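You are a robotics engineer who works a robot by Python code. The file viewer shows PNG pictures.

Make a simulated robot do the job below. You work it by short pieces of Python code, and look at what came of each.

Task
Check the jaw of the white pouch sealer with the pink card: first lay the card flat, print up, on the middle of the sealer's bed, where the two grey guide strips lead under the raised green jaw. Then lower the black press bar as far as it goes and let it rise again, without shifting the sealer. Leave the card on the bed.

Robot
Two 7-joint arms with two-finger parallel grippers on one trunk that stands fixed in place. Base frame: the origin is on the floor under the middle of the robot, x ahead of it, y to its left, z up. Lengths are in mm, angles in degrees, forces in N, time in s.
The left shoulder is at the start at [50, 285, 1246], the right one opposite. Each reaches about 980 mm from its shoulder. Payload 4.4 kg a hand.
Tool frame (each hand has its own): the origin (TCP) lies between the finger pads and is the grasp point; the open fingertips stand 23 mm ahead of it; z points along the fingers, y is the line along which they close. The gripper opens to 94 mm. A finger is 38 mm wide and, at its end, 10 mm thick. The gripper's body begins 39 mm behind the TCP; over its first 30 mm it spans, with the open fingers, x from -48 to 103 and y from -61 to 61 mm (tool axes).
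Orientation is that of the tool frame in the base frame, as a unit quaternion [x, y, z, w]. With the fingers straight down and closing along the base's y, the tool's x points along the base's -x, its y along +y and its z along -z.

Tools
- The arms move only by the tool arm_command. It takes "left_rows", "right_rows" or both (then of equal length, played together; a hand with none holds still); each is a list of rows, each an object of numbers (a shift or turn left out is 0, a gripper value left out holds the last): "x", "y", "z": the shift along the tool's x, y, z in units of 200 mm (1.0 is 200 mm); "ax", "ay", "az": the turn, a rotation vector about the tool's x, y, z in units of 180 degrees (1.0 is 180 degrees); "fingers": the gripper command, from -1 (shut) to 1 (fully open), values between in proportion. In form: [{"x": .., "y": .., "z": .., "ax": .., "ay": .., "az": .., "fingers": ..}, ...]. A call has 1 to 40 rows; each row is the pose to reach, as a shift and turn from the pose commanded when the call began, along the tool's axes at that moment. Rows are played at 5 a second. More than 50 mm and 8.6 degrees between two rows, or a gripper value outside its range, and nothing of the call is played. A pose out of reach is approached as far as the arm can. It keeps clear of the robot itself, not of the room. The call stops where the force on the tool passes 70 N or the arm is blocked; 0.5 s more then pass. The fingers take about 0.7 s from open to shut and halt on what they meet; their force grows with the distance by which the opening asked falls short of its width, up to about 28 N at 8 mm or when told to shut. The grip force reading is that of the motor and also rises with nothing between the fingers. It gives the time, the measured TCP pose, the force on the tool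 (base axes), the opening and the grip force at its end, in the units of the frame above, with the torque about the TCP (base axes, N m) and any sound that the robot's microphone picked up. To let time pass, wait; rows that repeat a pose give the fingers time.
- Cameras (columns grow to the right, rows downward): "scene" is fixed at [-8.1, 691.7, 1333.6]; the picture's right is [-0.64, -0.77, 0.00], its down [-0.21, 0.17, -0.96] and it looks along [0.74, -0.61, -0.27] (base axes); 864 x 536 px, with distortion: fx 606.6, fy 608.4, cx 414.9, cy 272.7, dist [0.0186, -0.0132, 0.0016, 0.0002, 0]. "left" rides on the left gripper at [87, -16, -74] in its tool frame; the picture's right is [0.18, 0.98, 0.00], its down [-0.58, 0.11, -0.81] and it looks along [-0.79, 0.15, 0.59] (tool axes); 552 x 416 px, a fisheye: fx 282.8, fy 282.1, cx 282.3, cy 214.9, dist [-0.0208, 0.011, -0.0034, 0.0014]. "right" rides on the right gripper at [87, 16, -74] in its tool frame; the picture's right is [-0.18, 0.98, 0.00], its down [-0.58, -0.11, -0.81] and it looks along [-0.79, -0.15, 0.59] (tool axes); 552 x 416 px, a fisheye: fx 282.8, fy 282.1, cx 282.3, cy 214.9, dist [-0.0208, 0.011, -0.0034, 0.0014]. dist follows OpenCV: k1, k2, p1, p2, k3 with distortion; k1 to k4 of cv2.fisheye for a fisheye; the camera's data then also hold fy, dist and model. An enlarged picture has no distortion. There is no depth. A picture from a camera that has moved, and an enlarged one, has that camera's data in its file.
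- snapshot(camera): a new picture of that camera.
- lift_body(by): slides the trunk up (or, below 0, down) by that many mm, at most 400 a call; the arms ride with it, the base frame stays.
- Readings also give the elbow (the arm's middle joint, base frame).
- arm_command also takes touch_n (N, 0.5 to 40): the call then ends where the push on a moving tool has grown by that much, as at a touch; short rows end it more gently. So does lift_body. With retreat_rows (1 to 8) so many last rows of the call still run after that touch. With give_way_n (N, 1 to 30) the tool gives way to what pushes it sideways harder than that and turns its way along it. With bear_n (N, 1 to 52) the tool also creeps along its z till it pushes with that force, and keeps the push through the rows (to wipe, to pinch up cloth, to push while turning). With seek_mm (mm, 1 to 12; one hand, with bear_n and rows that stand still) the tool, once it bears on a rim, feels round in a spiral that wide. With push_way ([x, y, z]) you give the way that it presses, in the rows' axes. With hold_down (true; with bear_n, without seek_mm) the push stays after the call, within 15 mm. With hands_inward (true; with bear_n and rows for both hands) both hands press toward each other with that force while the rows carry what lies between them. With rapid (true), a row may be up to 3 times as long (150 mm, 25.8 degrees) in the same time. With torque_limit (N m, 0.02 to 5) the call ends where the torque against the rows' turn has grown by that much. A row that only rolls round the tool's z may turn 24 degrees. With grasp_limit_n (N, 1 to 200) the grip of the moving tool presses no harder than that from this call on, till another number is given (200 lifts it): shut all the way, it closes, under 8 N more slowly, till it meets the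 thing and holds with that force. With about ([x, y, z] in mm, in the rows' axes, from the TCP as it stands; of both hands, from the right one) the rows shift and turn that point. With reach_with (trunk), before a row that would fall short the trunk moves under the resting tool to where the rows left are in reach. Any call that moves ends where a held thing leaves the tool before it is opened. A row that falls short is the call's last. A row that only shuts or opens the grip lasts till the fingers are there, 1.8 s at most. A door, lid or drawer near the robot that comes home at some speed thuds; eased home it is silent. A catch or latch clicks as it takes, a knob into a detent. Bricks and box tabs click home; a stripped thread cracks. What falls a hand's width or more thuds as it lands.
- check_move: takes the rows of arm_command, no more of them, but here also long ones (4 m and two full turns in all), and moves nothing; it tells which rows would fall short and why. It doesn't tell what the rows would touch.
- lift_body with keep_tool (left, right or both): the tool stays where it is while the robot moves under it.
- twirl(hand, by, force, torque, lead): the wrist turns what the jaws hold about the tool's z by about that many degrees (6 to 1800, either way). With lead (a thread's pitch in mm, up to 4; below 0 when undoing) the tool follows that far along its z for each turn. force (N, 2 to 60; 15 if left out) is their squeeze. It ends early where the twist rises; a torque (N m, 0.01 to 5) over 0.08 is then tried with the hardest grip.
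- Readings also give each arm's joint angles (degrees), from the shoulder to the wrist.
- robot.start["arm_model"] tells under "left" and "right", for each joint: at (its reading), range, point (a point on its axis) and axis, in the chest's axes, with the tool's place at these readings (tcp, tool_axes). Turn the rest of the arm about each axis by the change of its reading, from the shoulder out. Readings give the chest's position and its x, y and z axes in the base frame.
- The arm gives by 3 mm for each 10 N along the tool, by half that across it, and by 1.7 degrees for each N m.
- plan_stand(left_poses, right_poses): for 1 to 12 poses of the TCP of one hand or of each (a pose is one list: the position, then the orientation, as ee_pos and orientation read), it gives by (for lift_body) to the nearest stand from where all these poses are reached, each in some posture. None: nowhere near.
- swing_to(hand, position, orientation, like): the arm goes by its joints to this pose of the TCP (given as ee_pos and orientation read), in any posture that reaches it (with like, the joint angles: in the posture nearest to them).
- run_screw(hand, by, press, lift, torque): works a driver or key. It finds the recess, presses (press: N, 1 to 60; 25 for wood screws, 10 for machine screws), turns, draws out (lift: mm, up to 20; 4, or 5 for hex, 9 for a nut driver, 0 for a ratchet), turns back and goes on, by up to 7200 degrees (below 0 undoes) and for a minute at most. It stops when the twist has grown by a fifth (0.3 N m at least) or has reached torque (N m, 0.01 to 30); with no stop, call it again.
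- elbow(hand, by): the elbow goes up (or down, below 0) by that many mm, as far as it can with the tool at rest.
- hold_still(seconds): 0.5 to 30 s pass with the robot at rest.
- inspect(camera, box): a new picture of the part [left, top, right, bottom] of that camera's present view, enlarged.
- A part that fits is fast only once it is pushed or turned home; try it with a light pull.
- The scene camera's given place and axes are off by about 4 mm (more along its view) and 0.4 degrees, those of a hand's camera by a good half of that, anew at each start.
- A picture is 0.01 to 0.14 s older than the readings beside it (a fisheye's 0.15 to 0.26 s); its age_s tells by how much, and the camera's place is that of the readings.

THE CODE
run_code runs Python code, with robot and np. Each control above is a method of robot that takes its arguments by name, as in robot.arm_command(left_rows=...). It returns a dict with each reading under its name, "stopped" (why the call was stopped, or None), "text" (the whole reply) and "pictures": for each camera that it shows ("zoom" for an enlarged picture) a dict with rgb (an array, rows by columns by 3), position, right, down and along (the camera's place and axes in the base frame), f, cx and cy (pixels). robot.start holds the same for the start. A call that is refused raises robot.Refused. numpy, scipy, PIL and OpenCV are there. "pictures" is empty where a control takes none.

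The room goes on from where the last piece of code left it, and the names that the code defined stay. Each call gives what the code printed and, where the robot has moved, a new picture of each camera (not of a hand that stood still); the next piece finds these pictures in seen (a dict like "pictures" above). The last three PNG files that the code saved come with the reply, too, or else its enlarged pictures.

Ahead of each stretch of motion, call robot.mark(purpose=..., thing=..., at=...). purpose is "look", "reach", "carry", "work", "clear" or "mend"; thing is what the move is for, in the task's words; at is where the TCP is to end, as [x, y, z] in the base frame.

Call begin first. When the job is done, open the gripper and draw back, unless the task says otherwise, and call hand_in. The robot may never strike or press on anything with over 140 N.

Request:
begin()

```text
The code runs in /workdir/runs/start0.
t: 0.0
left_ee_pos: [508.4, 440.3, 1362.1]
left_orientation: [-0.002, 1.0, 0.0, 0.0]
left_force: [-0.8, 0.5, 0.8]
left_wrist_torque: [-0.01, 0.04, 0.01]
left_grip_width: 94.1
left_grip_force: 0.1
left_joint angles: [-17.2, 128.2, 31.6, 99.9, 127.3, -92.2, 27.1]
left_elbow: [145.3, 609.4, 1495.9]
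right_ee_pos: [431.8, 11.5, 1316.0]
right_orientation: [0.0, 1.0, 0.0, 0.0]
right_force: [0.0, 0.2, -0.2]
right_wrist_torque: [0.01, -0.01, 0.0]
right_grip_width: 94.1
right_grip_force: 0.1
right_joint angles: [107.2, 15.0, -74.8, 104.0, -68.5, 104.2, -86.0]
right_elbow: [440.7, -375.3, 1369.0]
trunk travel left (down, up): [-325.0, 238.0]
chest position: [0.4, -1.0, 1246.7]
chest axes: [[1.0, 0.0, 0.0], [0.0, 1.0, 0.0], [0.0, 0.0, 1.0]]
at 0 s; pictures: scene, right, left
```

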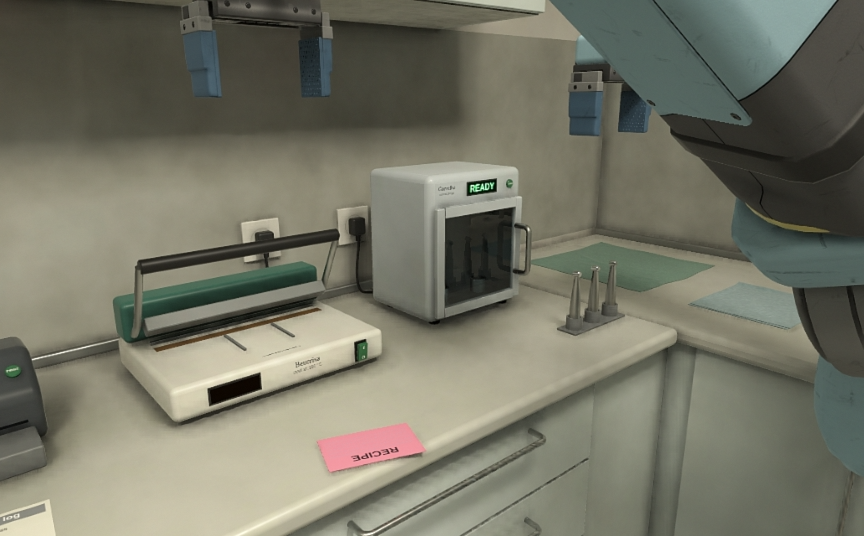

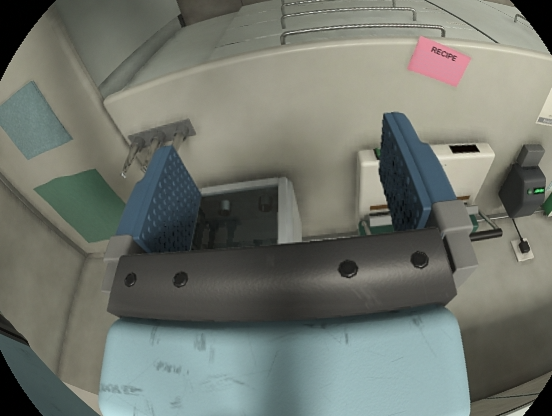

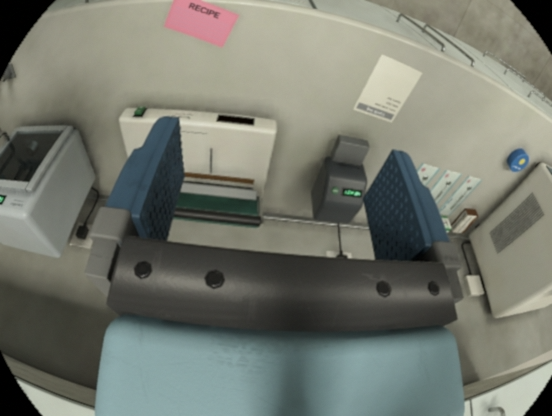

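```python
print(robot.start.keys())
for k,v in robot.start['pictures'].items():
    print(k,{a:(b if a!='rgb' else b.shape) for a,b in v.items()})
print(robot.start['arm_model'])
z1=robot.inspect(camera='scene',box=[300,400,450,500])
z2=robot.inspect(camera='scene',box=[100,210,400,440])
print(z1['text'])
print({a:(b if a!='rgb' else b.shape) for a,b in z1['pictures']['zoom'].items()})
```

```text
dict_keys(['stopped', 'text', 't', 'left_ee_pos', 'left_orientation', 'left_force', 'left_wrist_torque', 'left_grip_width', 'left_grip_force', 'left_joint angles', 'left_elbow', 'right_ee_pos', 'right_orientation', 'right_force', 'right_wrist_torque', 'right_grip_width', 'right_grip_force', 'right_joint angles', 'right_elbow', 'trunk travel left (down, up)', 'chest position', 'chest axes', 'pictures', 'arm_model'])
scene {'position': array([  -8.1,  691.7, 1333.6]), 'right': array([-0.6393, -0.7689,  0.    ]), 'down': array([-0.2102,  0.1748, -0.9619]), 'along': array([ 0.7397, -0.615 , -0.2734]), 'f': 606.6, 'cx': 414.9, 'cy': 272.7, 'fy': 608.4, 'dist': array([ 0.0186, -0.0132,  0.0016,  0.0002,  0.    ]), 'model': 'radial', 'age_s': 0.029, 'rgb': (536, 864, 3)}
right {'position': array([ 345.9,   29.6, 1390.7]), 'right': array([1.847e-01, 9.828e-01, 6.000e-04]), 'down': array([ 0.5798, -0.1094,  0.8073]), 'along': array([ 0.7936, -0.1488, -0.59  ]), 'f': 282.8, 'cx': 282.3, 'cy': 214.9, 'fy': 282.1, 'dist': array([-0.0208,  0.011 , -0.0034,  0.0014]), 'model': 'fisheye', 'age_s': 0.252, 'rgb': (416, 552, 3)}
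left {'position': array([ 421.4,  423.5, 1435.4]), 'right': array([-1.844e-01,  9.828e-01,  8.000e-04]), 'down': array([0.581 , 0.1084, 0.8066]), 'along': array([ 0.7927,  0.1492, -0.5911]), 'f': 282.8, 'cx': 282.3, 'cy': 214.9, 'fy': 282.1, 'dist': array([-0.0208,  0.011 , -0.0034,  0.0014]), 'model': 'fisheye', 'age_s': 0.2, 'rgb': (416, 552, 3)}
{'left': {'at': [-17.17, 128.2, 31.62, 99.95, 127.35, -92.18, 27.15], 'range': [[-66.0, 170.0], [-23.0, 147.0], [-147.0, 147.0], [2.0, 144.0], [-164.0, 164.0], [-115.0, 115.0], [-172.0, 172.0]], 'point': [[50.0, 209.4, 0.0], [50.0, 285.0, 0.0], [73.0, 384.0, 74.4], [145.4, 608.6, 251.0], [266.1, 564.7, 268.0], [508.0, 440.9, 278.4], [508.1, 440.9, 223.4]], 'axis': [[0.0, -1.0, 0.0], [0.9555, 0.0, -0.2951], [-0.1825, -0.7859, -0.5908], [0.3035, 0.5266, -0.7941], [-0.8896, 0.4551, -0.0382], [-0.4554, -0.8903, -0.0004], [-0.0004, -0.0003, 1.0]], 'slides': [False, False, False, False, False, False, False], 'tcp': [508.1, 441.0, 116.4], 'tool_axes': [[-1.0, -0.001, -0.0004], [-0.001, 1.0, 0.0003], [0.0004, 0.0003, -1.0]]}, 'right': {'at': [107.18, 14.96, -74.76, 103.99, -68.49, 104.24, -85.97], 'range': [[-66.0, 170.0], [-23.0, 147.0], [-147.0, 147.0], [2.0, 144.0], [-164.0, 164.0], [-115.0, 115.0], [-172.0, 172.0]], 'point': [[50.0, -209.4, 0.0], [50.0, -285.0, 0.0], [166.3, -317.5, 36.0], [440.9, -374.8, 126.3], [450.9, -251.5, 164.9], [432.5, 11.5, 231.9], [432.5, 11.5, 176.9]], 'axis': [[0.0, -1.0, 0.0], [0.2954, 0.0, -0.9554], [0.923, -0.2582, 0.2854], [-0.3498, -0.2539, 0.9017], [-0.0676, 0.9669, 0.246], [-0.9976, -0.0698, -0.0001], [0.0001, 0.0001, -1.0]], 'slides': [False, False, False, False, False, False, False], 'tcp': [432.5, 11.5, 69.9], 'tool_axes': [[-1.0, 0.0005, -0.0001], [0.0005, 1.0, 0.0001], [0.0001, 0.0001, -1.0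]]}}
5.42 times; it has an f, cx and cy of its own
{'position': array([  -8.1,  691.7, 1333.6]), 'right': array([-0.6393, -0.7689,  0.    ]), 'down': array([-0.2102,  0.1748, -0.9619]), 'along': array([ 0.7397, -0.615 , -0.2734]), 'f': 3289.3, 'cx': 647.8, 'cy': -686.4, 'age_s': 0.029, 'rgb': (538, 864, 3)}
at 0 s; pictures: 002_zoom.png, 003_zoom.png
```

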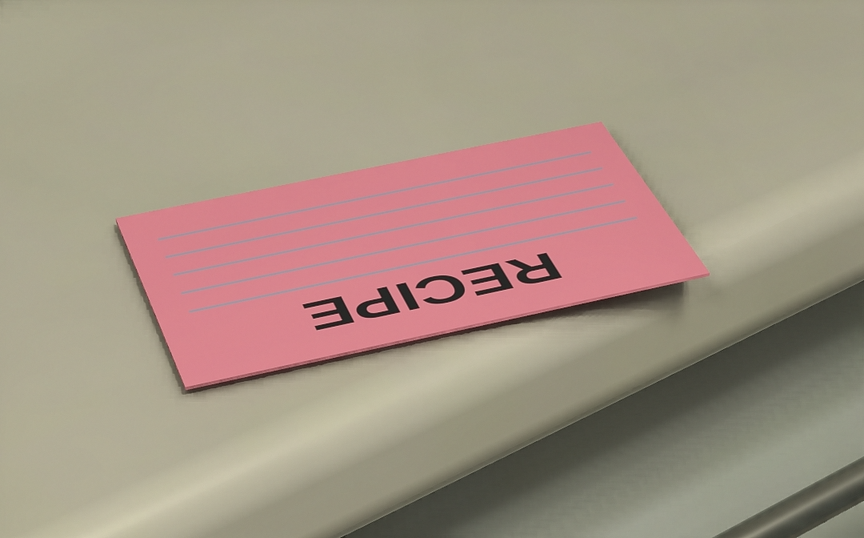

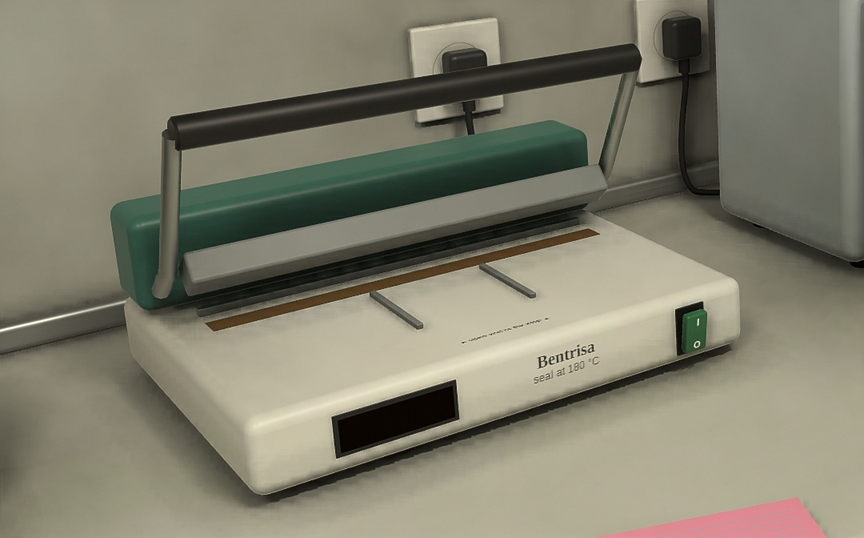

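```python
import cv2
from PIL import Image
z3=robot.inspect(camera='scene',box=[190,290,330,380])
z4=robot.inspect(camera='left',box=[100,0,300,150])
z5=robot.inspect(camera='right',box=[380,10,500,100])
for z in (z3,z4,z5):
    print({a:(b if a!='rgb' else b.shape) for a,b in z['pictures']['zoom'].items()})
```

```text
{'position': array([  -8.1,  691.7, 1333.6]), 'right': array([-0.6393, -0.7689,  0.    ]), 'down': array([-0.2102,  0.1748, -0.9619]), 'along': array([ 0.7397, -0.615 , -0.2734]), 'f': 3634.7, 'cx': 1358.2, 'cy': -102.5, 'age_s': 0.029, 'rgb': (538, 864, 3)}
{'position': array([ 421.4,  423.5, 1435.4]), 'right': array([-1.844e-01,  9.828e-01,  8.000e-04]), 'down': array([0.581 , 0.1084, 0.8066]), 'along': array([ 0.7927,  0.1492, -0.5911]), 'f': 498.1, 'cx': 512.1, 'cy': 637.0, 'age_s': 0.2, 'rgb': (552, 552, 3)}
{'position': array([ 345.9,   29.6, 1390.7]), 'right': array([1.847e-01, 9.828e-01, 6.000e-04]), 'down': array([ 0.5798, -0.1094,  0.8073]), 'along': array([ 0.7936, -0.1488, -0.59  ]), 'f': 582.4, 'cx': -224.5, 'cy': 774.3, 'age_s': 0.252, 'rgb': (552, 552, 3)}
at 0 s; pictures: 004_zoom.png, 005_zoom.png, 006_zoom.png
```

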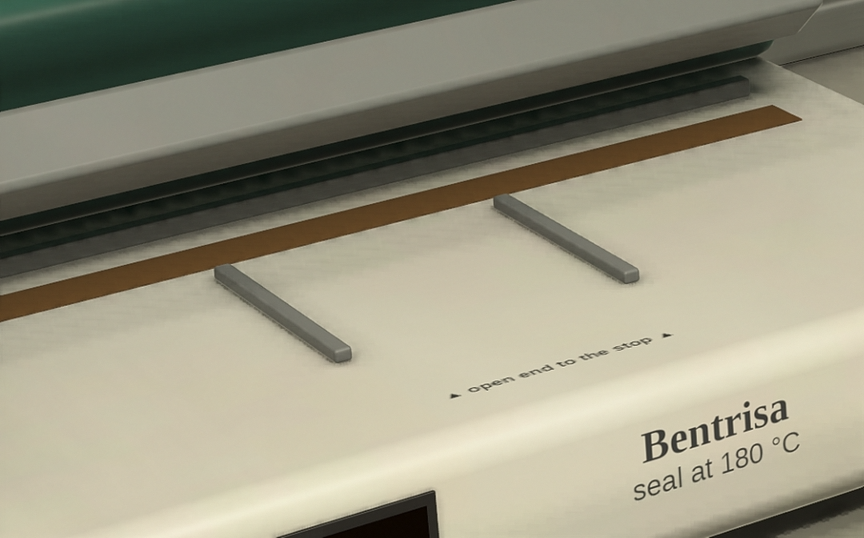

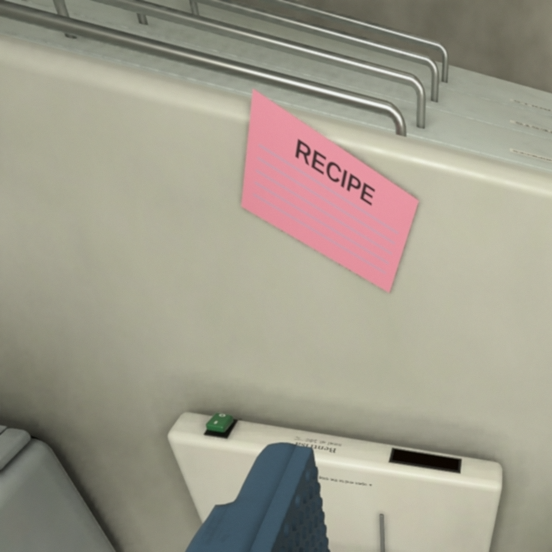

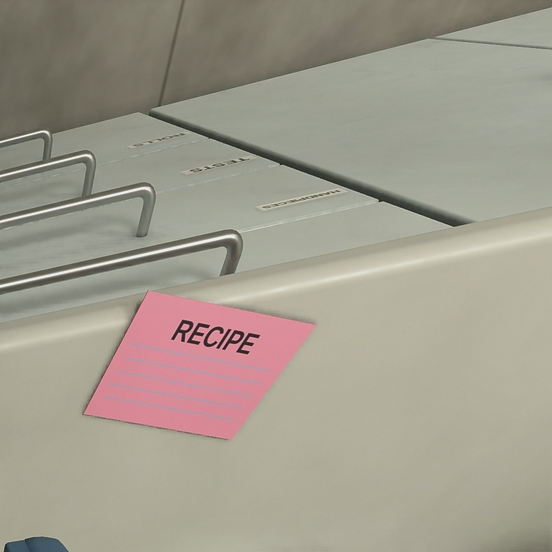

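```python
z6=robot.inspect(camera='left',box=[110,90,300,240])
z7=robot.inspect(camera='right',box=[345,125,520,260])
z8=robot.inspect(camera='scene',box=[105,245,225,375])
for z in (z6,z7,z8):
    print({a:(b if a!='rgb' else b.shape) for a,b in z['pictures']['zoom'].items()})
```

```text
{'position': array([ 421.4,  423.5, 1435.4]), 'right': array([-1.844e-01,  9.828e-01,  8.000e-04]), 'down': array([0.581 , 0.1084, 0.8066]), 'along': array([ 0.7927,  0.1492, -0.5911]), 'f': 660.0, 'cx': 507.2, 'cy': 426.1, 'age_s': 0.2, 'rgb': (552, 552, 3)}
{'position': array([ 345.9,   29.6, 1390.7]), 'right': array([1.847e-01, 9.828e-01, 6.000e-04]), 'down': array([ 0.5798, -0.1094,  0.8073]), 'along': array([ 0.7936, -0.1488, -0.59  ]), 'f': 566.8, 'cx': -128.4, 'cy': 342.6, 'age_s': 0.252, 'rgb': (552, 552, 3)}
{'position': array([  -8.1,  691.7, 1333.6]), 'right': array([-0.6393, -0.7689,  0.    ]), 'down': array([-0.2102,  0.1748, -0.9619]), 'along': array([ 0.7397, -0.615 , -0.2734]), 'f': 2519.9, 'cx': 1466.9, 'cy': 115.3, 'age_s': 0.029, 'rgb': (538, 864, 3)}
at 0 s; pictures: 007_zoom.png, 008_zoom.png, 009_zoom.png
```

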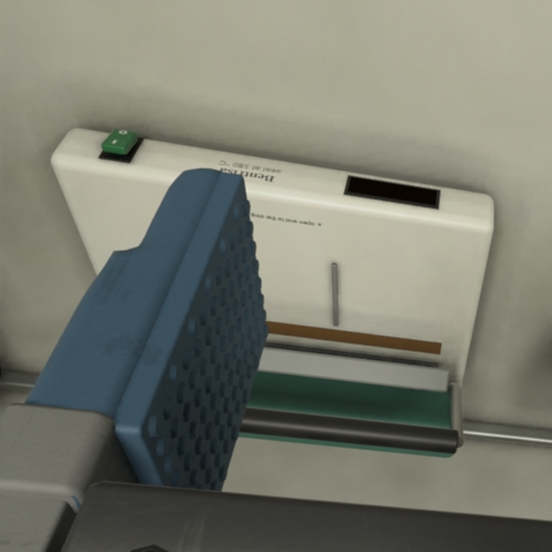

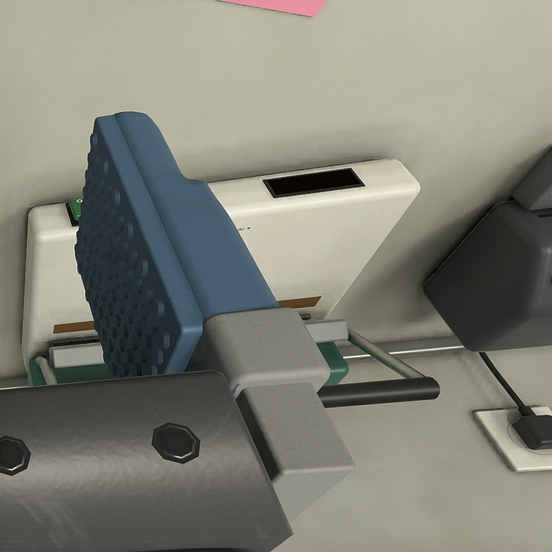

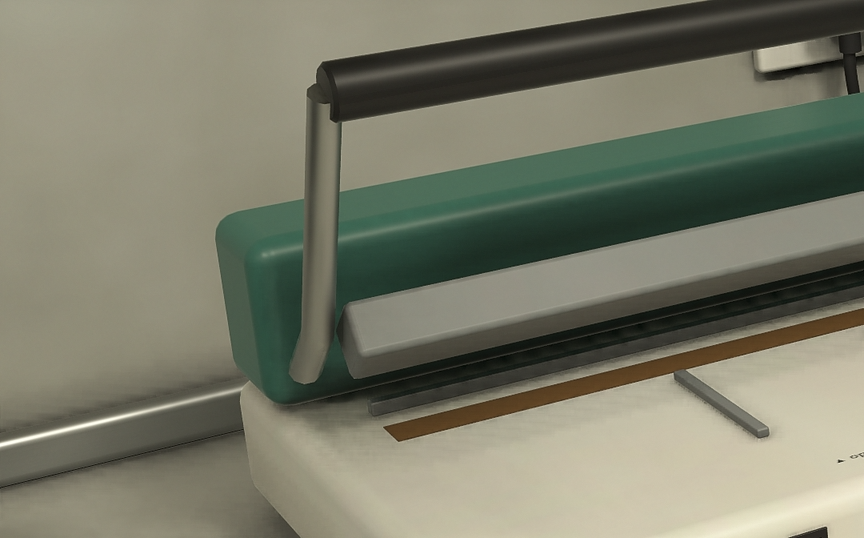

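```python
from scipy.spatial.transform import Rotation as Rot
np.set_printoptions(precision=1,suppress=True,linewidth=160)
def Z(z): return z['pictures']['zoom']
def ray(c,uv):
    u,v=uv
    f=c['f']; fy=c.get('fy',f)
    K=np.array([[f,0,c['cx']],[0,fy,c['cy']],[0,0,1]])
    m=c.get('model')
    p=np.array([[[u,v]]],float)
    if m=='fisheye': x,y=cv2.fisheye.undistortPoints(p,K,np.array(c['dist']))[0,0]
    elif m=='radial': x,y=cv2.undistortPoints(p,K,np.array(c['dist']))[0,0]
    else: x,y=(u-c['cx'])/f,(v-c['cy'])/fy
    d=np.array(c['right'])*x+np.array(c['down'])*y+np.array(c['along'])
    return np.array(c['position'],float),d/np.linalg.norm(d)
def proj(c,P):
    P=np.atleast_2d(np.array(P,float))-np.array(c['position'])
    Q=np.stack([P@np.array(c['right']),P@np.array(c['down']),P@np.array(c['along'])],1)
    f=c['f']; fy=c.get('fy',f)
    K=np.array([[f,0,c['cx']],[0,fy,c['cy']],[0,0,1]])
    m=c.get('model')
    if m=='fisheye': return cv2.fisheye.projectPoints(Q[:,None,:],np.zeros(3),np.zeros(3),K,np.array(c['dist']))[0][:,0]
    d=np.array(c['dist']) if m=='radial' else np.zeros(5)
    return cv2.projectPoints(Q[:,None,:],np.zeros(3),np.zeros(3),K,d)[0][:,0]
def tri(*obs):
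    A=np.zeros((3,3));b=np.zeros(3);rs=[]
    for c,uv in obs:
        o,d=ray(c,uv);M=np.eye(3)-np.outer(d,d);A+=M;b+=M@o;rs.append((o,M))
    P=np.linalg.solve(A,b)
    return P,[round(float(np.linalg.norm(M@(P-o))),1) for o,M in rs]
def onz(c,uv,z):
    o,d=ray(c,uv);return o+d*(z-o[2])/d[2]
print('card')
cs=[(709,274),(186,388),(116,218),(602,122)]
cl=[(253,89),(419,200),(389,293),(242,207)]
cr=[(149,291),(316,324),(231,439),(83,414)]
C=[]
for a,b,c in zip(cs,cl,cr):
    P,e=tri((Z(z1),a),(Z(z4),b),(Z(z5),c));C.append(P);print(P,e, tri((Z(z4),b),(Z(z5),c)))
C=np.array(C);print([np.linalg.norm(C[i]-C[(i+1)%4]) for i in range(4)])
print('display')
for a,b,c in [((331,417),(439,208),(365,185)),((457,379),(344,195),(274,198)),((459,419),(348,175),(262,178)),((336,458),(440,189),(352,167))]:
    print(tri((Z(z2),a),(Z(z6),b),(Z(z7),c)))
print('brown left end front', tri((Z(z8),(400,441)),(Z(z6),(441,343)),(Z(z7),(322,295))))
print('brown left end back', tri((Z(z8),(384,427)),(Z(z6),(440,354)),(Z(z7),(316,305))))
print('brown right end front', tri((Z(z3),(802,119)),(Z(z7),(53,324))))
print('brown right end back', tri((Z(z3),(773,105)),(Z(z7),(52,333))))
print('left guide front', tri((Z(z3),(343,348)),(Z(z6),(334,264))))
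print('left guide back', tri((Z(z3),(222,265)),(Z(z6),(337,326))))
print('bar left end', tri((Z(z8),(329,91)),(Z(z6),(457,441)),(Z(z7),(436,388))))
print('jaw left top front', tri((Z(z8),(361,355)),(Z(z6),(448,370)),(Z(z7),(345,321))))
```

```text
card
[509.5 248.6 906.1] [4.5, 2.9, 2.2] (array([511.6, 250.6, 904.5]), [0.6, 0.6])
[549.9 367.2 905.9] [4.9, 3.6, 2.3] (array([552.4, 370.2, 903.3]), [1.0, 1.0])
[621.5 342.4 905.7] [5.1, 3.7, 2.1] (array([624.5, 345.2, 903.3]), [0.6, 0.6])
[580.9 223.7 905.5] [5.0, 3.6, 2.0] (array([583.8, 225.8, 902.6]), [0.6, 0.6])
[np.float64(125.33531693742046), np.float64(75.83100072158113), np.float64(125.4770233162652), np.float64(75.67343773250265)]
display
(array([770.5, 426.1, 950.9]), [5.5, 4.1, 2.8])
(array([770.9, 346.2, 951.5]), [6.5, 4.8, 2.8])
(array([770.5, 346.1, 923.3]), [5.4, 4.3, 1.6])
(array([769.5, 425.9, 924.7]), [5.6, 3.7, 3.0])
brown left end front (array([921.9, 444.5, 962.6]), [6.7, 4.6, 2.8])
brown left end back (array([938.9, 445.1, 963. ]), [6.8, 4.7, 3.2])
brown right end front (array([920.4, 145.6, 962.7]), [2.9, 2.9])
brown right end back (array([938.2, 145.5, 962.8]), [3.2, 3.2])
left guide front (array([833.9, 339.3, 965.4]), [4.7, 4.7])
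left guide back (array([912.4, 339.6, 965.1]), [5.7, 5.7])
bar left end (array([ 884.5,  462.9, 1110.2]), [6.7, 4.3, 4.0])
jaw left top front (array([923.7, 453.5, 998.6]), [6.3, 4.3, 4.2])
at 0 s; pictures: none, as the robot has not moved
```

```python
z9=robot.inspect(camera='scene',box=[165,0,350,110])
z10=robot.inspect(camera='scene',box=[300,380,580,536])
z11=robot.inspect(camera='scene',box=[540,20,700,150])
for z in (z9,z10,z11):
    print({a:(b if a!='rgb' else b.shape) for a,b in z['pictures']['zoom'].items() if a in('f','cx','cy')})
```

```text
{'f': 2841.5, 'cx': 1167.4, 'cy': 1284.2}
{'f': 1875.7, 'cx': 354.7, 'cy': -299.9}
{'f': 2518.3, 'cx': -416.9, 'cy': 1044.6}
at 0 s; pictures: 010_zoom.png, 011_zoom.png, 012_zoom.png
```

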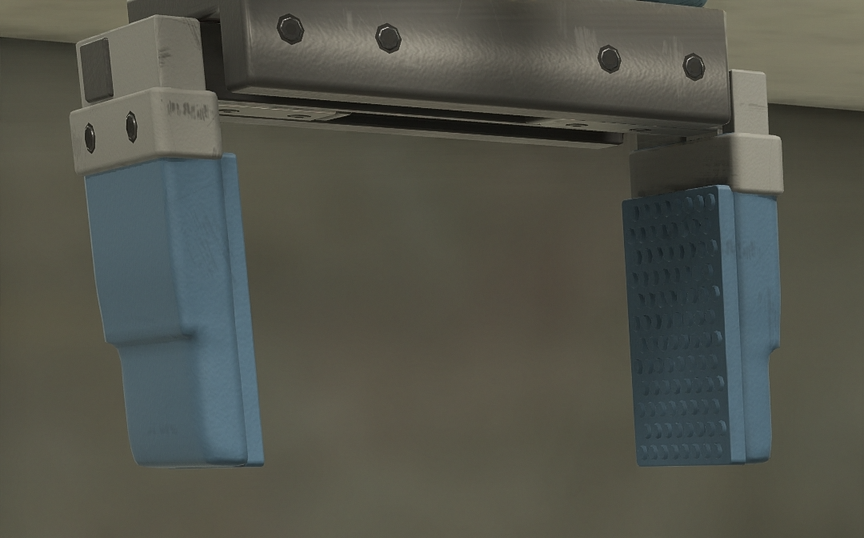

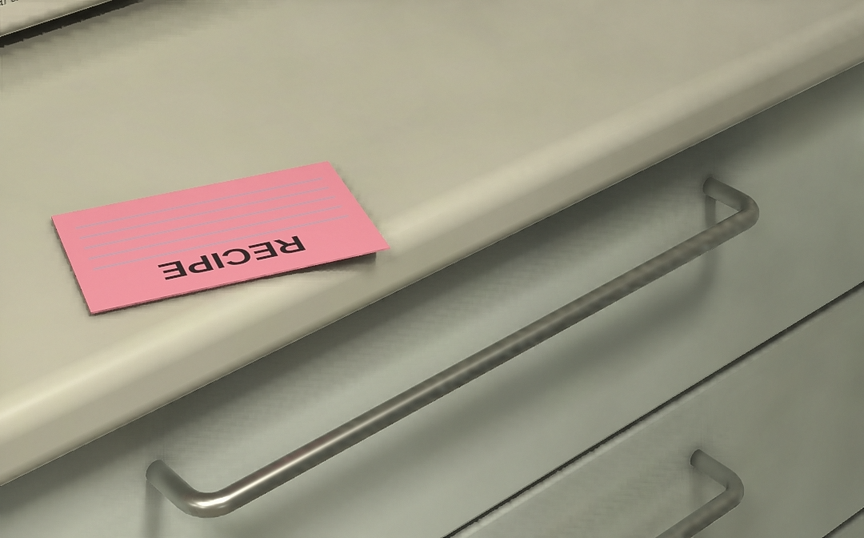

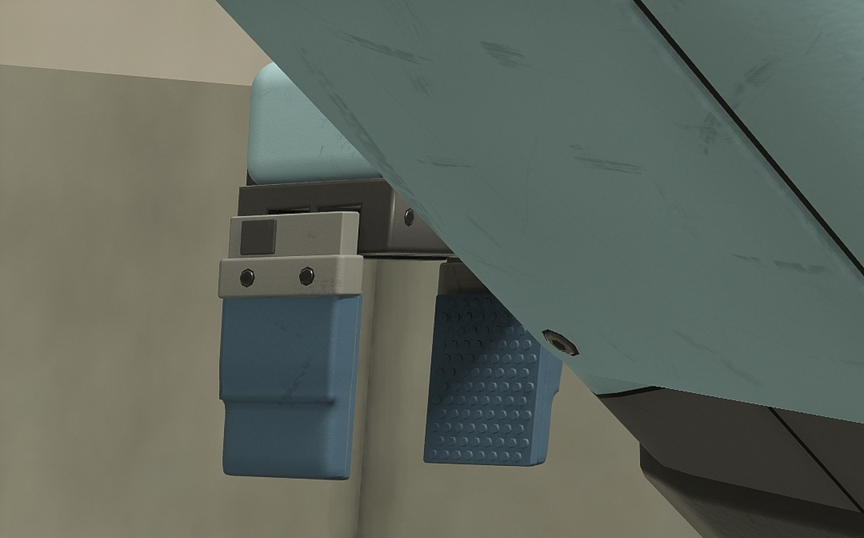

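```python
from scipy.optimize import least_squares
def corr(c,p):
    c=dict(c);B=np.stack([c['right'],c['down'],c['along']],1)
    c['position']=np.array(c['position'])+B@p[:3]
    B2=B@Rot.from_rotvec(np.radians(p[3:6])).as_matrix()
    c['right'],c['down'],c['along']=B2.T
    return c
OBS={}  # name -> list of (camname,cam,uv,sigma_px)
def add(n,cn,c,uv,s=1.5): OBS.setdefault(n,[]).append((cn,{k:v for k,v in c.items() if k!='rgb'},np.array(uv,float),s))
for n,a,b,c in zip('ABCD',cs,cl,cr):
    add(n+'0','scene',Z(z1),a,2);add(n+'0','left',Z(z4),b,1);add(n+'0','right',Z(z5),c,1)
for i,(a,b,c) in enumerate([((331,417),(439,208),(365,185)),((457,379),(344,195),(274,198)),((459,419),(348,175),(262,178)),((336,458),(440,189),(352,167))]):
    add(f'disp{i}','scene',Z(z2),a);add(f'disp{i}','left',Z(z6),b,1);add(f'disp{i}','right',Z(z7),c,1)
add('brLF','scene',Z(z8),(400,441));add('brLF','left',Z(z6),(441,343),1);add('brLF','right',Z(z7),(322,295),1)
add('brLB','scene',Z(z8),(384,427));add('brLB','left',Z(z6),(440,354),1);add('brLB','right',Z(z7),(316,305),1)
add('brRF','scene',Z(z3),(802,119),2);add('brRF','right',Z(z7),(53,324),1)
add('brRB','scene',Z(z3),(773,105),2);add('brRB','right',Z(z7),(52,333),1)
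S=robot.start
def toolpt(r,h,p): return np.array(r[h+'_ee_pos'])+Rot.from_quat(r[h+'_orientation']).apply(p)
FING=[('left',Z(z9),(-1,-47),(638,464)),('left',Z(z9),(1,-47),(731,464)),('left',Z(z9),(1,47),(264,465)),
      ('right',Z(z11),(-1,-47),(424,462)),('right',Z(z11),(1,-47),(530,465)),('right',Z(z11),(1,47),(350,478))]
ZPRI={}
CN=['scene','left','right']
def ba(verbose=True):
    names=[n for n in OBS if len(OBS[n])>1]
    P0=[tri(*[(o[1],o[2]) for o in OBS[n]])[0] for n in names]
    def res(x):
        cp={n:x[6*i:6*i+6] for i,n in enumerate(CN)};w=x[18];r=[]
        r+=list(cp['scene']/np.array([3,3,5,.3,.3,.3]))
        for h in('left','right'): r+=list(cp[h]/np.array([1.7,1.7,2.5,.18,.18,.18]))
        r.append((w-17.5)/2)
        for h,c,(sx,y),uv in FING:
            r+=list((proj(corr(c,cp['scene']),toolpt(S,h,[sx*w,y,23]))[0]-uv)/3.5)
        for i,n in enumerate(names):
            P=x[19+3*i:22+3*i]
            for cn,c,uv,s in OBS[n]: r+=list((proj(corr(c,cp[cn]),P)[0]-uv)/s)
            if n in ZPRI: r.append((P[2]-ZPRI[n])/0.5)
        return np.array(r)
    x0=np.r_[np.zeros(18),17.5,np.ravel(P0)]
    s=least_squares(res,x0,loss='soft_l1',x_scale='jac')
    x=s.x
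    CP={n:x[6*i:6*i+6] for i,n in enumerate(CN)}
    PT={n:x[19+3*i:22+3*i] for i,n in enumerate(names)}
    if verbose:
        for n in CN: print(n,np.round(CP[n],2).tolist())
        print('w',x[18],'rms',np.sqrt(np.mean(s.fun**2)),'max',np.abs(s.fun).max())
        for n in names: print(n,PT[n])
    return CP,PT
CP,PT=ba()
def SC(c): return corr(c,CP['scene'])
def LC(c): return corr(c,CP['left'])
def RC(c): return corr(c,CP['right'])
print('left guide front', tri((SC(Z(z3)),(343,348)),(LC(Z(z6)),(334,264))))
print('left guide back', tri((SC(Z(z3)),(222,265)),(LC(Z(z6)),(337,326))))
print('bar left end', tri((SC(Z(z8)),(329,91)),(LC(Z(z6)),(457,441)),(RC(Z(z7)),(436,388))))
print('handle left base', tri((SC(Z(z10)),(156,470)),(LC(Z(z4)),(402,137))))
print('handle left bend', tri((SC(Z(z10)),(205,506)),(LC(Z(z4)),(395,112)),(RC(Z(z5)),(234,239))))
```

```text
scene [-2.18, 0.28, -8.41, 0.02, -0.17, 0.43]
left [-0.39, -0.18, -0.13, 0.05, -0.09, 0.05]
right [-0.44, -0.4, -1.31, 0.04, -0.01, -0.14]
w 17.72680324746442 rms 0.4515308545052389 max 1.6822095036957627
A0 [510.2 249.9 903. ]
B0 [551.1 369.4 902.9]
C0 [623.1 344.6 903. ]
D0 [582.1 224.8 902.8]
disp0 [773.2 428.9 948.7]
disp1 [773.5 348.5 949.4]
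disp2 [773.1 348.4 921.1]
disp3 [772.2 428.7 922.3]
brLF [925.4 447.6 960.7]
brLB [942.5 448.1 961.1]
brRF [927.4 148.  959.7]
brRB [945.3 147.8 959.7]
left guide front (array([836.6, 341.8, 965.2]), [0.2, 0.2])
left guide back (array([915.6, 342.1, 965. ]), [0.7, 0.7])
bar left end (array([ 887.3,  465.8, 1109.7]), [0.9, 0.5, 1.4])
handle left base (array([530.5, 350.6, 833.6]), [4.5, 4.5])
handle left bend (array([517.5, 340. , 818.7]), [1.4, 1.7, 0.4])
at 0 s; pictures: none, as the robot has not moved
```

```python
def plane(c,a,b):
    o,d1=ray(c,a);_,d2=ray(c,b);n=np.cross(d1,d2);n/=np.linalg.norm(n);return n,n@o
def line_at_y(pls,y):
    A=np.array([[n[0],n[2]] for n,d in pls]);b=np.array([d-n[1]*y for n,d in pls])
    s=np.linalg.lstsq(A,b,rcond=None)[0];return s,A@s-b
pl=[plane(SC(Z(z10)),(0,484),(864,60)),plane(LC(Z(z4)),(0,34),(552,174)),plane(RC(Z(z5)),(0,322),(552,208))]
for y in(150,300,450): print('counter lower edge',y,line_at_y(pl,y))
pl=[plane(SC(Z(z10)),(240,492),(720,234)),plane(LC(Z(z4)),(0,7),(380,104)),plane(RC(Z(z5)),(0,286),(220,238))]
for y in(150,300): print('handle',y,line_at_y(pl,y))
c=SC(Z(z3))
for n,uv in dict(LF_l=(335,350),LF_r=(351,346),LB_l=(214,266),LB_r=(230,263),RF_l=(625,271),RF_r=(639,268),RB_l=(493,196),RB_r=(507,193)).items(): print(n,onz(c,uv,965))
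for n,uv in dict(LF_l=(336,363),LF_r=(352,359),RF_l=(625,284),RF_r=(639,280),tri_l=(455,396),tri_r=(667,335),stopR=(750,95),stopL=(0,279)).items(): print('base',n,onz(c,uv,960.3))
print('stop left',onz(SC(Z(z8)),(372,417),960.5))
def draw(c,pts,name,corrf=None,lines=()):
    im=np.ascontiguousarray(c['rgb']).copy();cc=corrf(c) if corrf else c
    for P in pts:
        u=proj(cc,P)[0];cv2.circle(im,(int(round(u[0])),int(round(u[1]))),2,(255,0,0),-1)
    for a,b in lines:
        u=proj(cc,np.linspace(a,b,20));cv2.polylines(im,[np.round(u*8).astype(np.int32)],False,(0,0,255),1,cv2.LINE_AA,3)
    Image.fromarray(im).save(name)
z12=robot.inspect(camera='scene',box=[270,215,370,320])
```

```text
counter lower edge 150 (array([520.4, 872.5]), array([ 0. , -0.1,  0.1]))
counter lower edge 300 (array([520.9, 872.5]), array([-0.1,  0.3, -0.4]))
counter lower edge 450 (array([521.4, 872.5]), array([-0.2,  0.7, -0.9]))
handle 150 (array([514.5, 818.8]), array([-0. ,  0.1, -0.1]))
handle 300 (array([514.2, 820.2]), array([-0.1,  0.5, -0.6]))
LF_l [837.3 343.9 965. ]
LF_r [837.1 339.5 965. ]
LB_l [915.5 343.8 965. ]
LB_r [914.7 339.5 965. ]
RF_l [837.3 259.1 965. ]
RF_r [836.7 255.  965. ]
RB_l [915.2 259.4 965. ]
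RB_r [914.8 255.2 965. ]
base LF_l [839.7 342.9 960.3]
base LF_r [839.4 338.6 960.3]
base RF_l [839.4 258.2 960.3]
base RF_r [839.5 253.8 960.3]
base tri_l [799.4 328.9 960.3]
base tri_r [799.5 267.5 960.3]
base stopR [957.2 149.1 960.3]
base stopL [957.  388.6 960.3]
stop left [956.9 448.1 960.5]
at 0 s; pictures: 013_zoom.png
```

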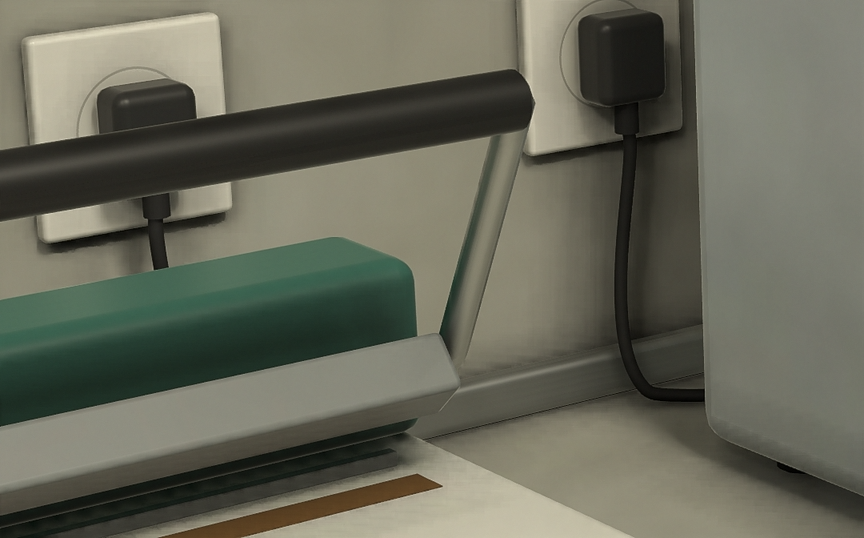

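```python
from scipy.spatial.transform import Slerp
from scipy.interpolate import CubicSpline, PchipInterpolator
def Rdown(az):  # fingers down, closing line at azimuth az
    y=np.array([np.cos(np.radians(az)),np.sin(np.radians(az)),0]);z=np.array([0,0,-1.]);return Rot.from_matrix(np.stack([np.cross(y,z),y,z],1))
def Rp(pitch,az=0):  # fingers ahead, pitched down, closing line in the vertical plane
    p=np.radians(pitch);z=np.array([np.cos(p),0,-np.sin(p)]);y=np.array([np.sin(p),0,np.cos(p)])
    return Rot.from_euler('z',az,degrees=True)*Rot.from_matrix(np.stack([np.cross(y,z),y,z],1))
def fg(w): return float(np.clip(w/47.-1,-1,1))
def torows(p0,R0,poses):
    rows=[]
    for q in poses:
        p,R=q[0],q[1]
        d=R0.inv().apply(np.array(p,float)-p0)/200;a=(R0.inv()*R).as_rotvec()/np.pi
        r=dict(x=d[0],y=d[1],z=d[2],ax=a[0],ay=a[1],az=a[2]);r={k:float(v) for k,v in r.items()}
        if len(q)>2 and q[2] is not None: r['fingers']=fg(q[2])
        rows.append(r)
    return rows
def pose(r,h='left'): return np.array(r[h+'_ee_pos'],float),Rot.from_quat(r[h+'_orientation'])
def ease(n):
    t=np.arange(1,n+1)/n;return 0.25*t+0.75*(3*t**2-2*t**3)
def show(r):
    p,R=pose(r);M=R.as_matrix()
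    print('t',r['t'],'stopped',r['stopped'],'pos',p,'F',r['left_force'],'T',r['left_wrist_torque'],'grip',r['left_grip_width'],r['left_grip_force'])
    print('axes',np.round(M.T,4).tolist());print('joints',r['left_joint angles'],'elbow',r['left_elbow'],'chest',r['chest position'])
p0,R0=pose(S)
seq=[([568,301,955],Rdown(71)),([568,301,926],Rdown(71)),([555,299,926],Rdown(0)),([545,299,960],Rdown(0)),([470,299,960],Rp(45)),([450,299,903],Rp(0)),([490,299,903],Rp(0)),([490,299,1000],Rp(5)),([742,299,980],Rp(10)),([700,299,975],Rp(15)),([785,299,985],Rp(55)),([870,299,985],Rp(55)),([830,299,1120],Rp(55)),([887,299,1110],Rp(55)),([840,299,1040],Rp(40))]
r=robot.check_move(left_rows=torows(p0,R0,seq));print(r['text'])
```

```text
left hand would fall short: row 6, 7, 8, 9, 10, 11, 12, 13, 14, 15 (row 6: joint 1, 2 at its end (1 is at the shoulder); short by 45.0 mm and 37.0 degrees; another posture of the arm reaches the last pose; with reach_with the robot looks for a place from which the rows are in reach)
at 0 s; pictures: scene
```

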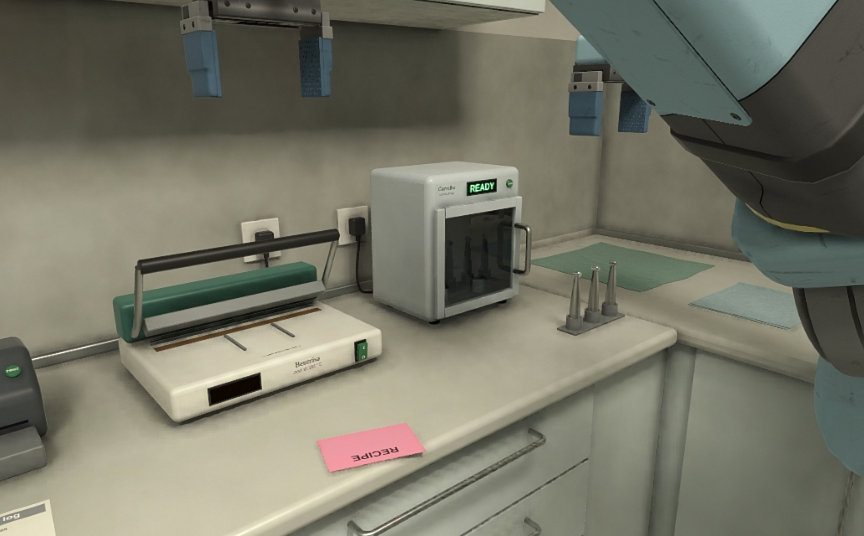

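```python
AM=S['arm_model'];CH=np.array(S['chest position'])
def fk(h,q,chest=None,allp=False):
    m=AM[h];R=np.eye(3);t=np.zeros(3);pts=[]
    ch=CH if chest is None else np.array(chest)
    for i in range(7):
        p=np.array(m['point'][i]);a=np.array(m['axis'][i]);a=a/np.linalg.norm(a)
        pts.append(R@p+t+ch)
        Ri=Rot.from_rotvec(a*np.radians(q[i]-m['at'][i])).as_matrix()
        t=R@(p-Ri@p)+t;R=R@Ri
    P=R@np.array(m['tcp'])+t+ch;RR=Rot.from_matrix(R@np.array(m['tool_axes']).T)
    return (P,RR,pts) if allp else (P,RR)
def ik(h,p,R,q0,w=0.02,chest=None,wc=0.0):
    rg=np.array(AM[h]['range']);mid=rg.mean(1)
    def f(q):
        P,RR=fk(h,q,chest);return np.r_[P-p,200*(RR*R.inv()).as_rotvec(),w*(q-q0),wc*(q-mid)]
    s=least_squares(f,np.clip(q0,rg[:,0]+1.1,rg[:,1]-1.1),bounds=(rg[:,0]+1,rg[:,1]-1))
    return s.x,np.linalg.norm(s.fun[:6])
print(fk('left',S['left_joint angles'])[0])
rng=np.random.default_rng(0)
for h in('left',):
  for p,R in [seq[0],seq[5]]:
    sols=[]
    rg=np.array(AM[h]['range'])
    for k in range(25):
        q,e=ik(h,np.array(p,float),R,rng.uniform(rg[:,0],rg[:,1]),w=0.001)
        if e<1: sols.append(q)
    print(h,p)
    for q in sorted(sols,key=lambda q:(np.sign(q[5]),q[1])): print(q,fk(h,q,allp=True)[2][3])
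q=np.array(S['left_joint angles'])
for p,R in seq:
    q,e=ik('left',np.array(p,float),R,q);print(p,q,round(e,1),fk('left',q,allp=True)[2][3])
```

```text
[ 508.8  440.5 1363. ]
left [568, 301, 955]
[  34.5   34.5  -31.   104.5   49.2 -114.    18.3] [263.8 513.4 966.3]
[  34.5   34.5  -31.   104.5   49.2 -114.    18.3] [263.8 513.4 966.3]
[  34.5   34.5  -31.   104.5   49.2 -114.    18.3] [263.8 513.4 966.3]
[  34.5   34.5  -31.   104.5   49.2 -114.    18.3] [263.8 513.4 966.3]
[  39.1   39.8  -39.1  104.5   55.7 -108.7   22.7] [271.2 542.8 999.6]
[  45.8   44.8  -49.4  104.5   62.2 -102.3   26.6] [ 280.6  569.3 1040.7]
[ 57.8  50.  -66.2 104.5  70.1 -93.1  30.7] [ 295.2  593.8 1102. ]
[  38.9   39.5  -38.8  104.5 -124.5  108.9 -157.5] [271.  541.6 998.2]
[  98.5   48.5 -119.9  104.5  -90.2   65.9 -144.4] [ 340.2  586.9 1280.2]
[  64.    51.4  -74.5  104.5 -106.7   88.9 -147.9] [ 302.2  600.  1130.1]
left [450, 299, 903]
[-24.3  17.   -7.7 124.4 -53.8 -17.4 -25.1] [-97.2 404.  871.7]
[  80.4   46.8 -146.   124.4  -44.3  -99.4   42.5] [ 339.4  582.4 1181.2]
[  80.4   46.8 -146.   124.4  -44.3  -99.4   42.5] [ 339.4  582.4 1181.2]
[  52.4   60.3 -110.6  124.4  -55.1  -82.4   28.2] [ 224.1  639.4 1104. ]
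[ 26.6  61.5 -80.7 124.4 -59.7 -71.4  21. ] [ 150.7  643.8 1053.5]
[ 31.6  61.8 -86.5 124.4 -59.  -73.5  22.3] [ 164.8  644.7 1063.3]
[ 36.2  61.8 -91.7 124.4 -58.2 -75.5  23.5] [ 177.4  644.8 1072. ]
[168.9 133.2 146.  124.4 -65.3 -47.1   6.4] [  9.6 582.4 953.3]
[ -21.5  -22.    16.3  124.4 -117.4   26.2   15.4] [-74.8 131.8 875.2]
[ -21.5  -22.    16.3  124.4 -117.4   26.2   15.4] [-74.8 131.8 875.2]
[ -25.1   -0.7    2.8  124.4 -163.     9.7   73.8] [-109.4  279.7  857.8]
[ -25.1   -0.7    2.8  124.4 -163.     9.7   73.8] [-109.4  279.7  857.8]
[-25.1   8.7  -2.7 124.4 147.   11.3 129.2] [-107.5  346.3  862. ]
[-24.7  13.6  -5.6 124.4 132.3  14.6 146.8] [-102.4  380.6  867. ]
[-24.5  15.6  -6.9 124.4 128.4  16.2 151.9] [-99.5 394.4 869.6]
[-21.9  27.9 -15.2 124.4 116.8  27.5 171. ] [-71.  476.1 892.9]
[-21.9  27.9 -15.2 124.4 116.8  27.5 171. ] [-71.  476.1 892.9]
[   8.8   58.3  -59.7  124.4  117.6   62.7 -164.2] [  96.5  632.1 1015.4]
[  43.4   61.4 -100.1  124.4  123.    78.5 -154.5] [ 197.6  643.5 1085.8]
[568, 301, 955] [-63.9 143.9  33.3 104.5 105.2 -47.4  32.7] 0.0 [ 368.2  522.7 1384. ]
[568, 301, 926] [-65.  146.   30.  103.9 105.3 -42.2  32.9] 5.5 [ 378.4  510.6 1380.5]
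[555, 299, 926] [-65.  146.   29.9 105.6 103.6 -42.3 -35.8] 1.2 [ 378.4  510.6 1380.5]
[545, 299, 960] [-60.7 144.5  30.  108.8 104.8 -44.8 -35.8] 0.0 [ 362.3  519.5 1402. ]
[470, 299, 960] [-65.  133.4  25.8 135.1  12.4 -59.5  32.6] 0.0 [ 325.2  583.3 1354.9]
[450, 299, 903] [-65.  146.    3.7 134.9 -28.9 -84.2  63.8] 99.6 [ 375.1  517.8 1376. ]
[490, 299, 903] [-65.  146.    6.4 130.8 -27.  -80.4  63.9] 95.7 [ 375.5  517.  1376.4]
[490, 299, 1000] [-65.  146.   12.6 134.8 -21.3 -91.4  58.4] 19.3 [ 376.5  515.3 1377.2]
[742, 299, 980] [-65.  146.   24.9 102.5 -11.8 -47.8  56.3] 62.7 [ 377.9  511.9 1379.4]
[700, 299, 975] [-65.  146.   24.  107.1  -8.8 -50.8  54.6] 43.3 [ 377.8  512.2 1379.2]
[785, 299, 985] [-65.  146.   34.5  89.4  73.  -24.8 -19.8] 56.4 [ 378.7  509.5 1381.6]
[870, 299, 985] [-65.  146.   35.   83.1  82.9 -20.4 -31.5] 115.0 [ 378.7  509.4 1381.7]
[830, 299, 1120] [-65.  146.   48.7  78.8  89.5 -38.7 -41.7] 29.9 [ 379.2  506.4 1385.5]
[887, 299, 1110] [-65.  146.   46.5  75.7  92.8 -31.9 -45.8] 76.2 [ 379.2  506.9 1384.8]
[840, 299, 1040] [-65.  146.   37.5  85.5  51.2 -22.7  -3.1] 59.4 [ 378.9  508.8 1382.4]
at 0 s; pictures: none, as the robot has not moved
```

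```python
qs=np.array(S['left_joint angles'])
for like in ([45.8,44.8,-49.4,104.5,62.2,-102.3,26.6],[57.8,50,-66.2,104.5,70.1,-93.1,30.7]):
  for zt in (990,):
    qg,e=ik('left',np.array([568,301,zt]),Rdown(71),np.array(like));print('goal',qg,e)
    for t in np.linspace(0,1,9):
        P,R,pts=fk('left',qs+(qg-qs)*t,allp=True);print(P,np.round(R.as_matrix()[:,2],2).tolist(),pts[3])
    q=qg
    for p,R in seq:
        q,e=ik('left',np.array(p,float),R,q);print('   ',p,q,round(e,1),fk('left',q,allp=True)[2][3])
```

```text
goal [  48.2   45.   -48.1  105.9   64.6 -105.7   27.6] 0.0005650214897486004
[ 508.8  440.5 1363. ] [0.0, 0.0, -1.0] [ 145.9  607.6 1497.6]
[ 484.   534.  1326.8] [0.02, -0.01, -1.0] [ 100.5  652.1 1443.6]
[ 461.9  595.9 1267. ] [0.01, -0.04, -1.0] [  71.9  683.6 1375.8]
[ 452.2  621.5 1193.5] [-0.02, -0.09, -1.0] [  63.7  700.8 1300.5]
[ 458.9  610.5 1118.5] [-0.05, -0.12, -0.99] [  77.   703.1 1225.1]
[ 480.6  566.1 1054.2] [-0.08, -0.14, -0.99] [ 110.7  690.3 1156.9]
[ 511.6  494.4 1009.4] [-0.09, -0.12, -0.99] [ 161.1  663.1 1102.3]
[543.5 403.3 988.2] [-0.07, -0.07, -0.99] [ 222.8  622.5 1066.4]
[568. 301. 990.] [0.0, -0.0, -1.0] [ 289.   570.2 1051.8]
    [568, 301, 955] [  45.8   44.8  -49.5  104.5   62.2 -102.3   26.6] 0.0 [ 280.7  569.4 1040.9]
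    [568, 301, 926] [ 43.9  44.6 -50.6 103.1  60.3 -99.5  25.8] 0.0 [ 274.6  567.7 1032. ]
    [555, 299, 926] [ 48.8  48.3 -58.8 105.4  64.4 -94.9 -41.4] 0.0 [ 277.1  586.3 1062.2]
    [545, 299, 960] [ 50.5  49.6 -57.4 108.8  67.  -98.  -39.7] 0.0 [ 277.3  593.  1073.8]
    [470, 299, 960] [ 32.   63.5 -58.1 135.1  16.5 -72.7 -19.2] 0.0 [ 166.9  652.3 1080.6]
    [450, 299, 903] [ 19.2  60.7 -72.  124.4 -60.9 -68.   18.9] 0.0 [ 129.4  640.8 1038.6]
    [490, 299, 903] [ 22.6  58.5 -70.6 120.5 -57.5 -64.6  18.4] 0.0 [ 147.   632.2 1031.7]
    [490, 299, 1000] [ 29.9  64.4 -67.4 133.2 -37.7 -65.9   5.9] 0.0 [ 156.1  654.6 1078.5]
    [742, 299, 980] [ 50.   45.4 -67.7  95.1 -18.8 -45.3  -2.4] 0.0 [ 291.3  570.  1054.4]
    [700, 299, 975] [ 49.4  49.4 -69.3 102.6 -12.3 -49.7  -5.5] 0.0 [ 273.3  590.7 1064.8]
    [785, 299, 985] [ 62.3  37.1 -63.3  79.9  45.  -66.8 -49.6] 0.0 [ 360.8  522.9 1093.8]
    [870, 299, 985] [ 67.6  26.6 -63.   57.5  48.  -61.2 -60.4] 0.0 [ 408.6  455.9 1109.1]
    [830, 299, 1120] [ 74.1  32.7 -60.6  72.1  51.4 -75.3 -56.7] 0.0 [ 402.   496.4 1156.9]
    [887, 299, 1110] [ 76.9  25.3 -61.   55.7  51.8 -70.  -64. ] 0.0 [ 429.7  447.8 1168.4]
    [840, 299, 1040] [ 63.9  34.2 -60.2  75.4  34.9 -57.  -48.8] 0.0 [ 375.8  505.5 1098.8]
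goal [ 60.3  50.3 -64.8 105.9  72.6 -96.3  31.4] 0.0005191485225216229
[ 508.8  440.5 1363. ] [0.0, 0.0, -1.0] [ 145.9  607.6 1497.6]
[ 482.8  535.8 1327.8] [0.03, -0.02, -1.0] [  96.1  650.1 1448.5]
[ 460.2  597.8 1267.8] [0.02, -0.06, -1.0] [  65.1  680.9 1384.7]
[ 451.5  621.3 1193.3] [0.0, -0.12, -0.99] [  56.8  699.1 1313.6]
[ 460.7  606.5 1118.3] [-0.03, -0.16, -0.99] [  72.4  703.9 1243.4]
[ 484.7  557.9 1055.3] [-0.06, -0.18, -0.98] [ 109.9  695.3 1182.5]
[ 516.2  483.9 1012.4] [-0.08, -0.16, -0.98] [ 164.9  673.7 1137.8]
[546.3 394.7 991.7] [-0.07, -0.1, -0.99] [ 230.7  640.  1114.2]
[568. 301. 990.] [0.0, -0.0, -1.0] [ 299.6  595.8 1114.2]
    [568, 301, 955] [ 57.8  50.  -66.3 104.5  70.1 -93.1  30.7] 0.0 [ 295.2  593.8 1102.1]
    [568, 301, 926] [ 55.8  49.5 -67.4 103.1  68.1 -90.5  30.1] 0.0 [ 292.2  591.3 1092. ]
    [555, 299, 926] [ 59.9  51.5 -73.7 105.4  70.3 -87.4 -38.3] 0.0 [ 292.6  600.6 1112.9]
    [545, 299, 960] [ 61.9  53.  -72.3 108.8  72.7 -90.3 -36.8] 0.0 [ 289.9  607.8 1125.7]
    [470, 299, 960] [ 45.8  66.1 -73.7 135.1  16.7 -70.7 -12.4] 0.0 [ 188.9  660.3 1120.2]
    [450, 299, 903] [ 32.1  61.8 -87.  124.4 -58.9 -73.7  22.4] 0.0 [ 166.1  644.7 1064.2]
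    [490, 299, 903] [ 35.   59.9 -85.4 120.5 -55.5 -70.3  22.5] 0.0 [ 182.7  637.2 1060.7]
    [490, 299, 1000] [ 42.6  65.8 -81.7 133.2 -37.4 -69.5  10.9] 0.0 [ 181.3  659.1 1108.9]
    [742, 299, 980] [ 58.2  47.1 -79.4  95.1 -19.  -47.3   5.7] 0.0 [ 307.8  578.2 1091.7]
    [700, 299, 975] [ 58.2  50.9 -81.1 102.6 -12.6 -51.1   2.3] 0.0 [ 290.3  597.4 1101.7]
    [785, 299, 985] [ 68.2  38.9 -73.3  79.9  49.4 -63.  -45.6] 0.0 [ 367.1  533.  1126.4]
    [870, 299, 985] [ 71.7  28.1 -72.3  57.5  53.7 -58.  -57.4] 0.0 [ 412.8  464.7 1133.3]
    [830, 299, 1120] [ 79.1  34.7 -69.9  72.1  56.9 -71.4 -53.8] 0.0 [ 401.5  507.3 1186.1]
    [887, 299, 1110] [ 80.6  26.9 -69.8  55.7  58.  -66.9 -61.6] 0.0 [ 429.6  457.  1191.2]
    [840, 299, 1040] [ 68.9  36.1 -69.1  75.4  38.2 -54.2 -44.2] 0.0 [ 379.9  516.4 1127.4]
at 0 s; pictures: none, as the robot has not moved
```

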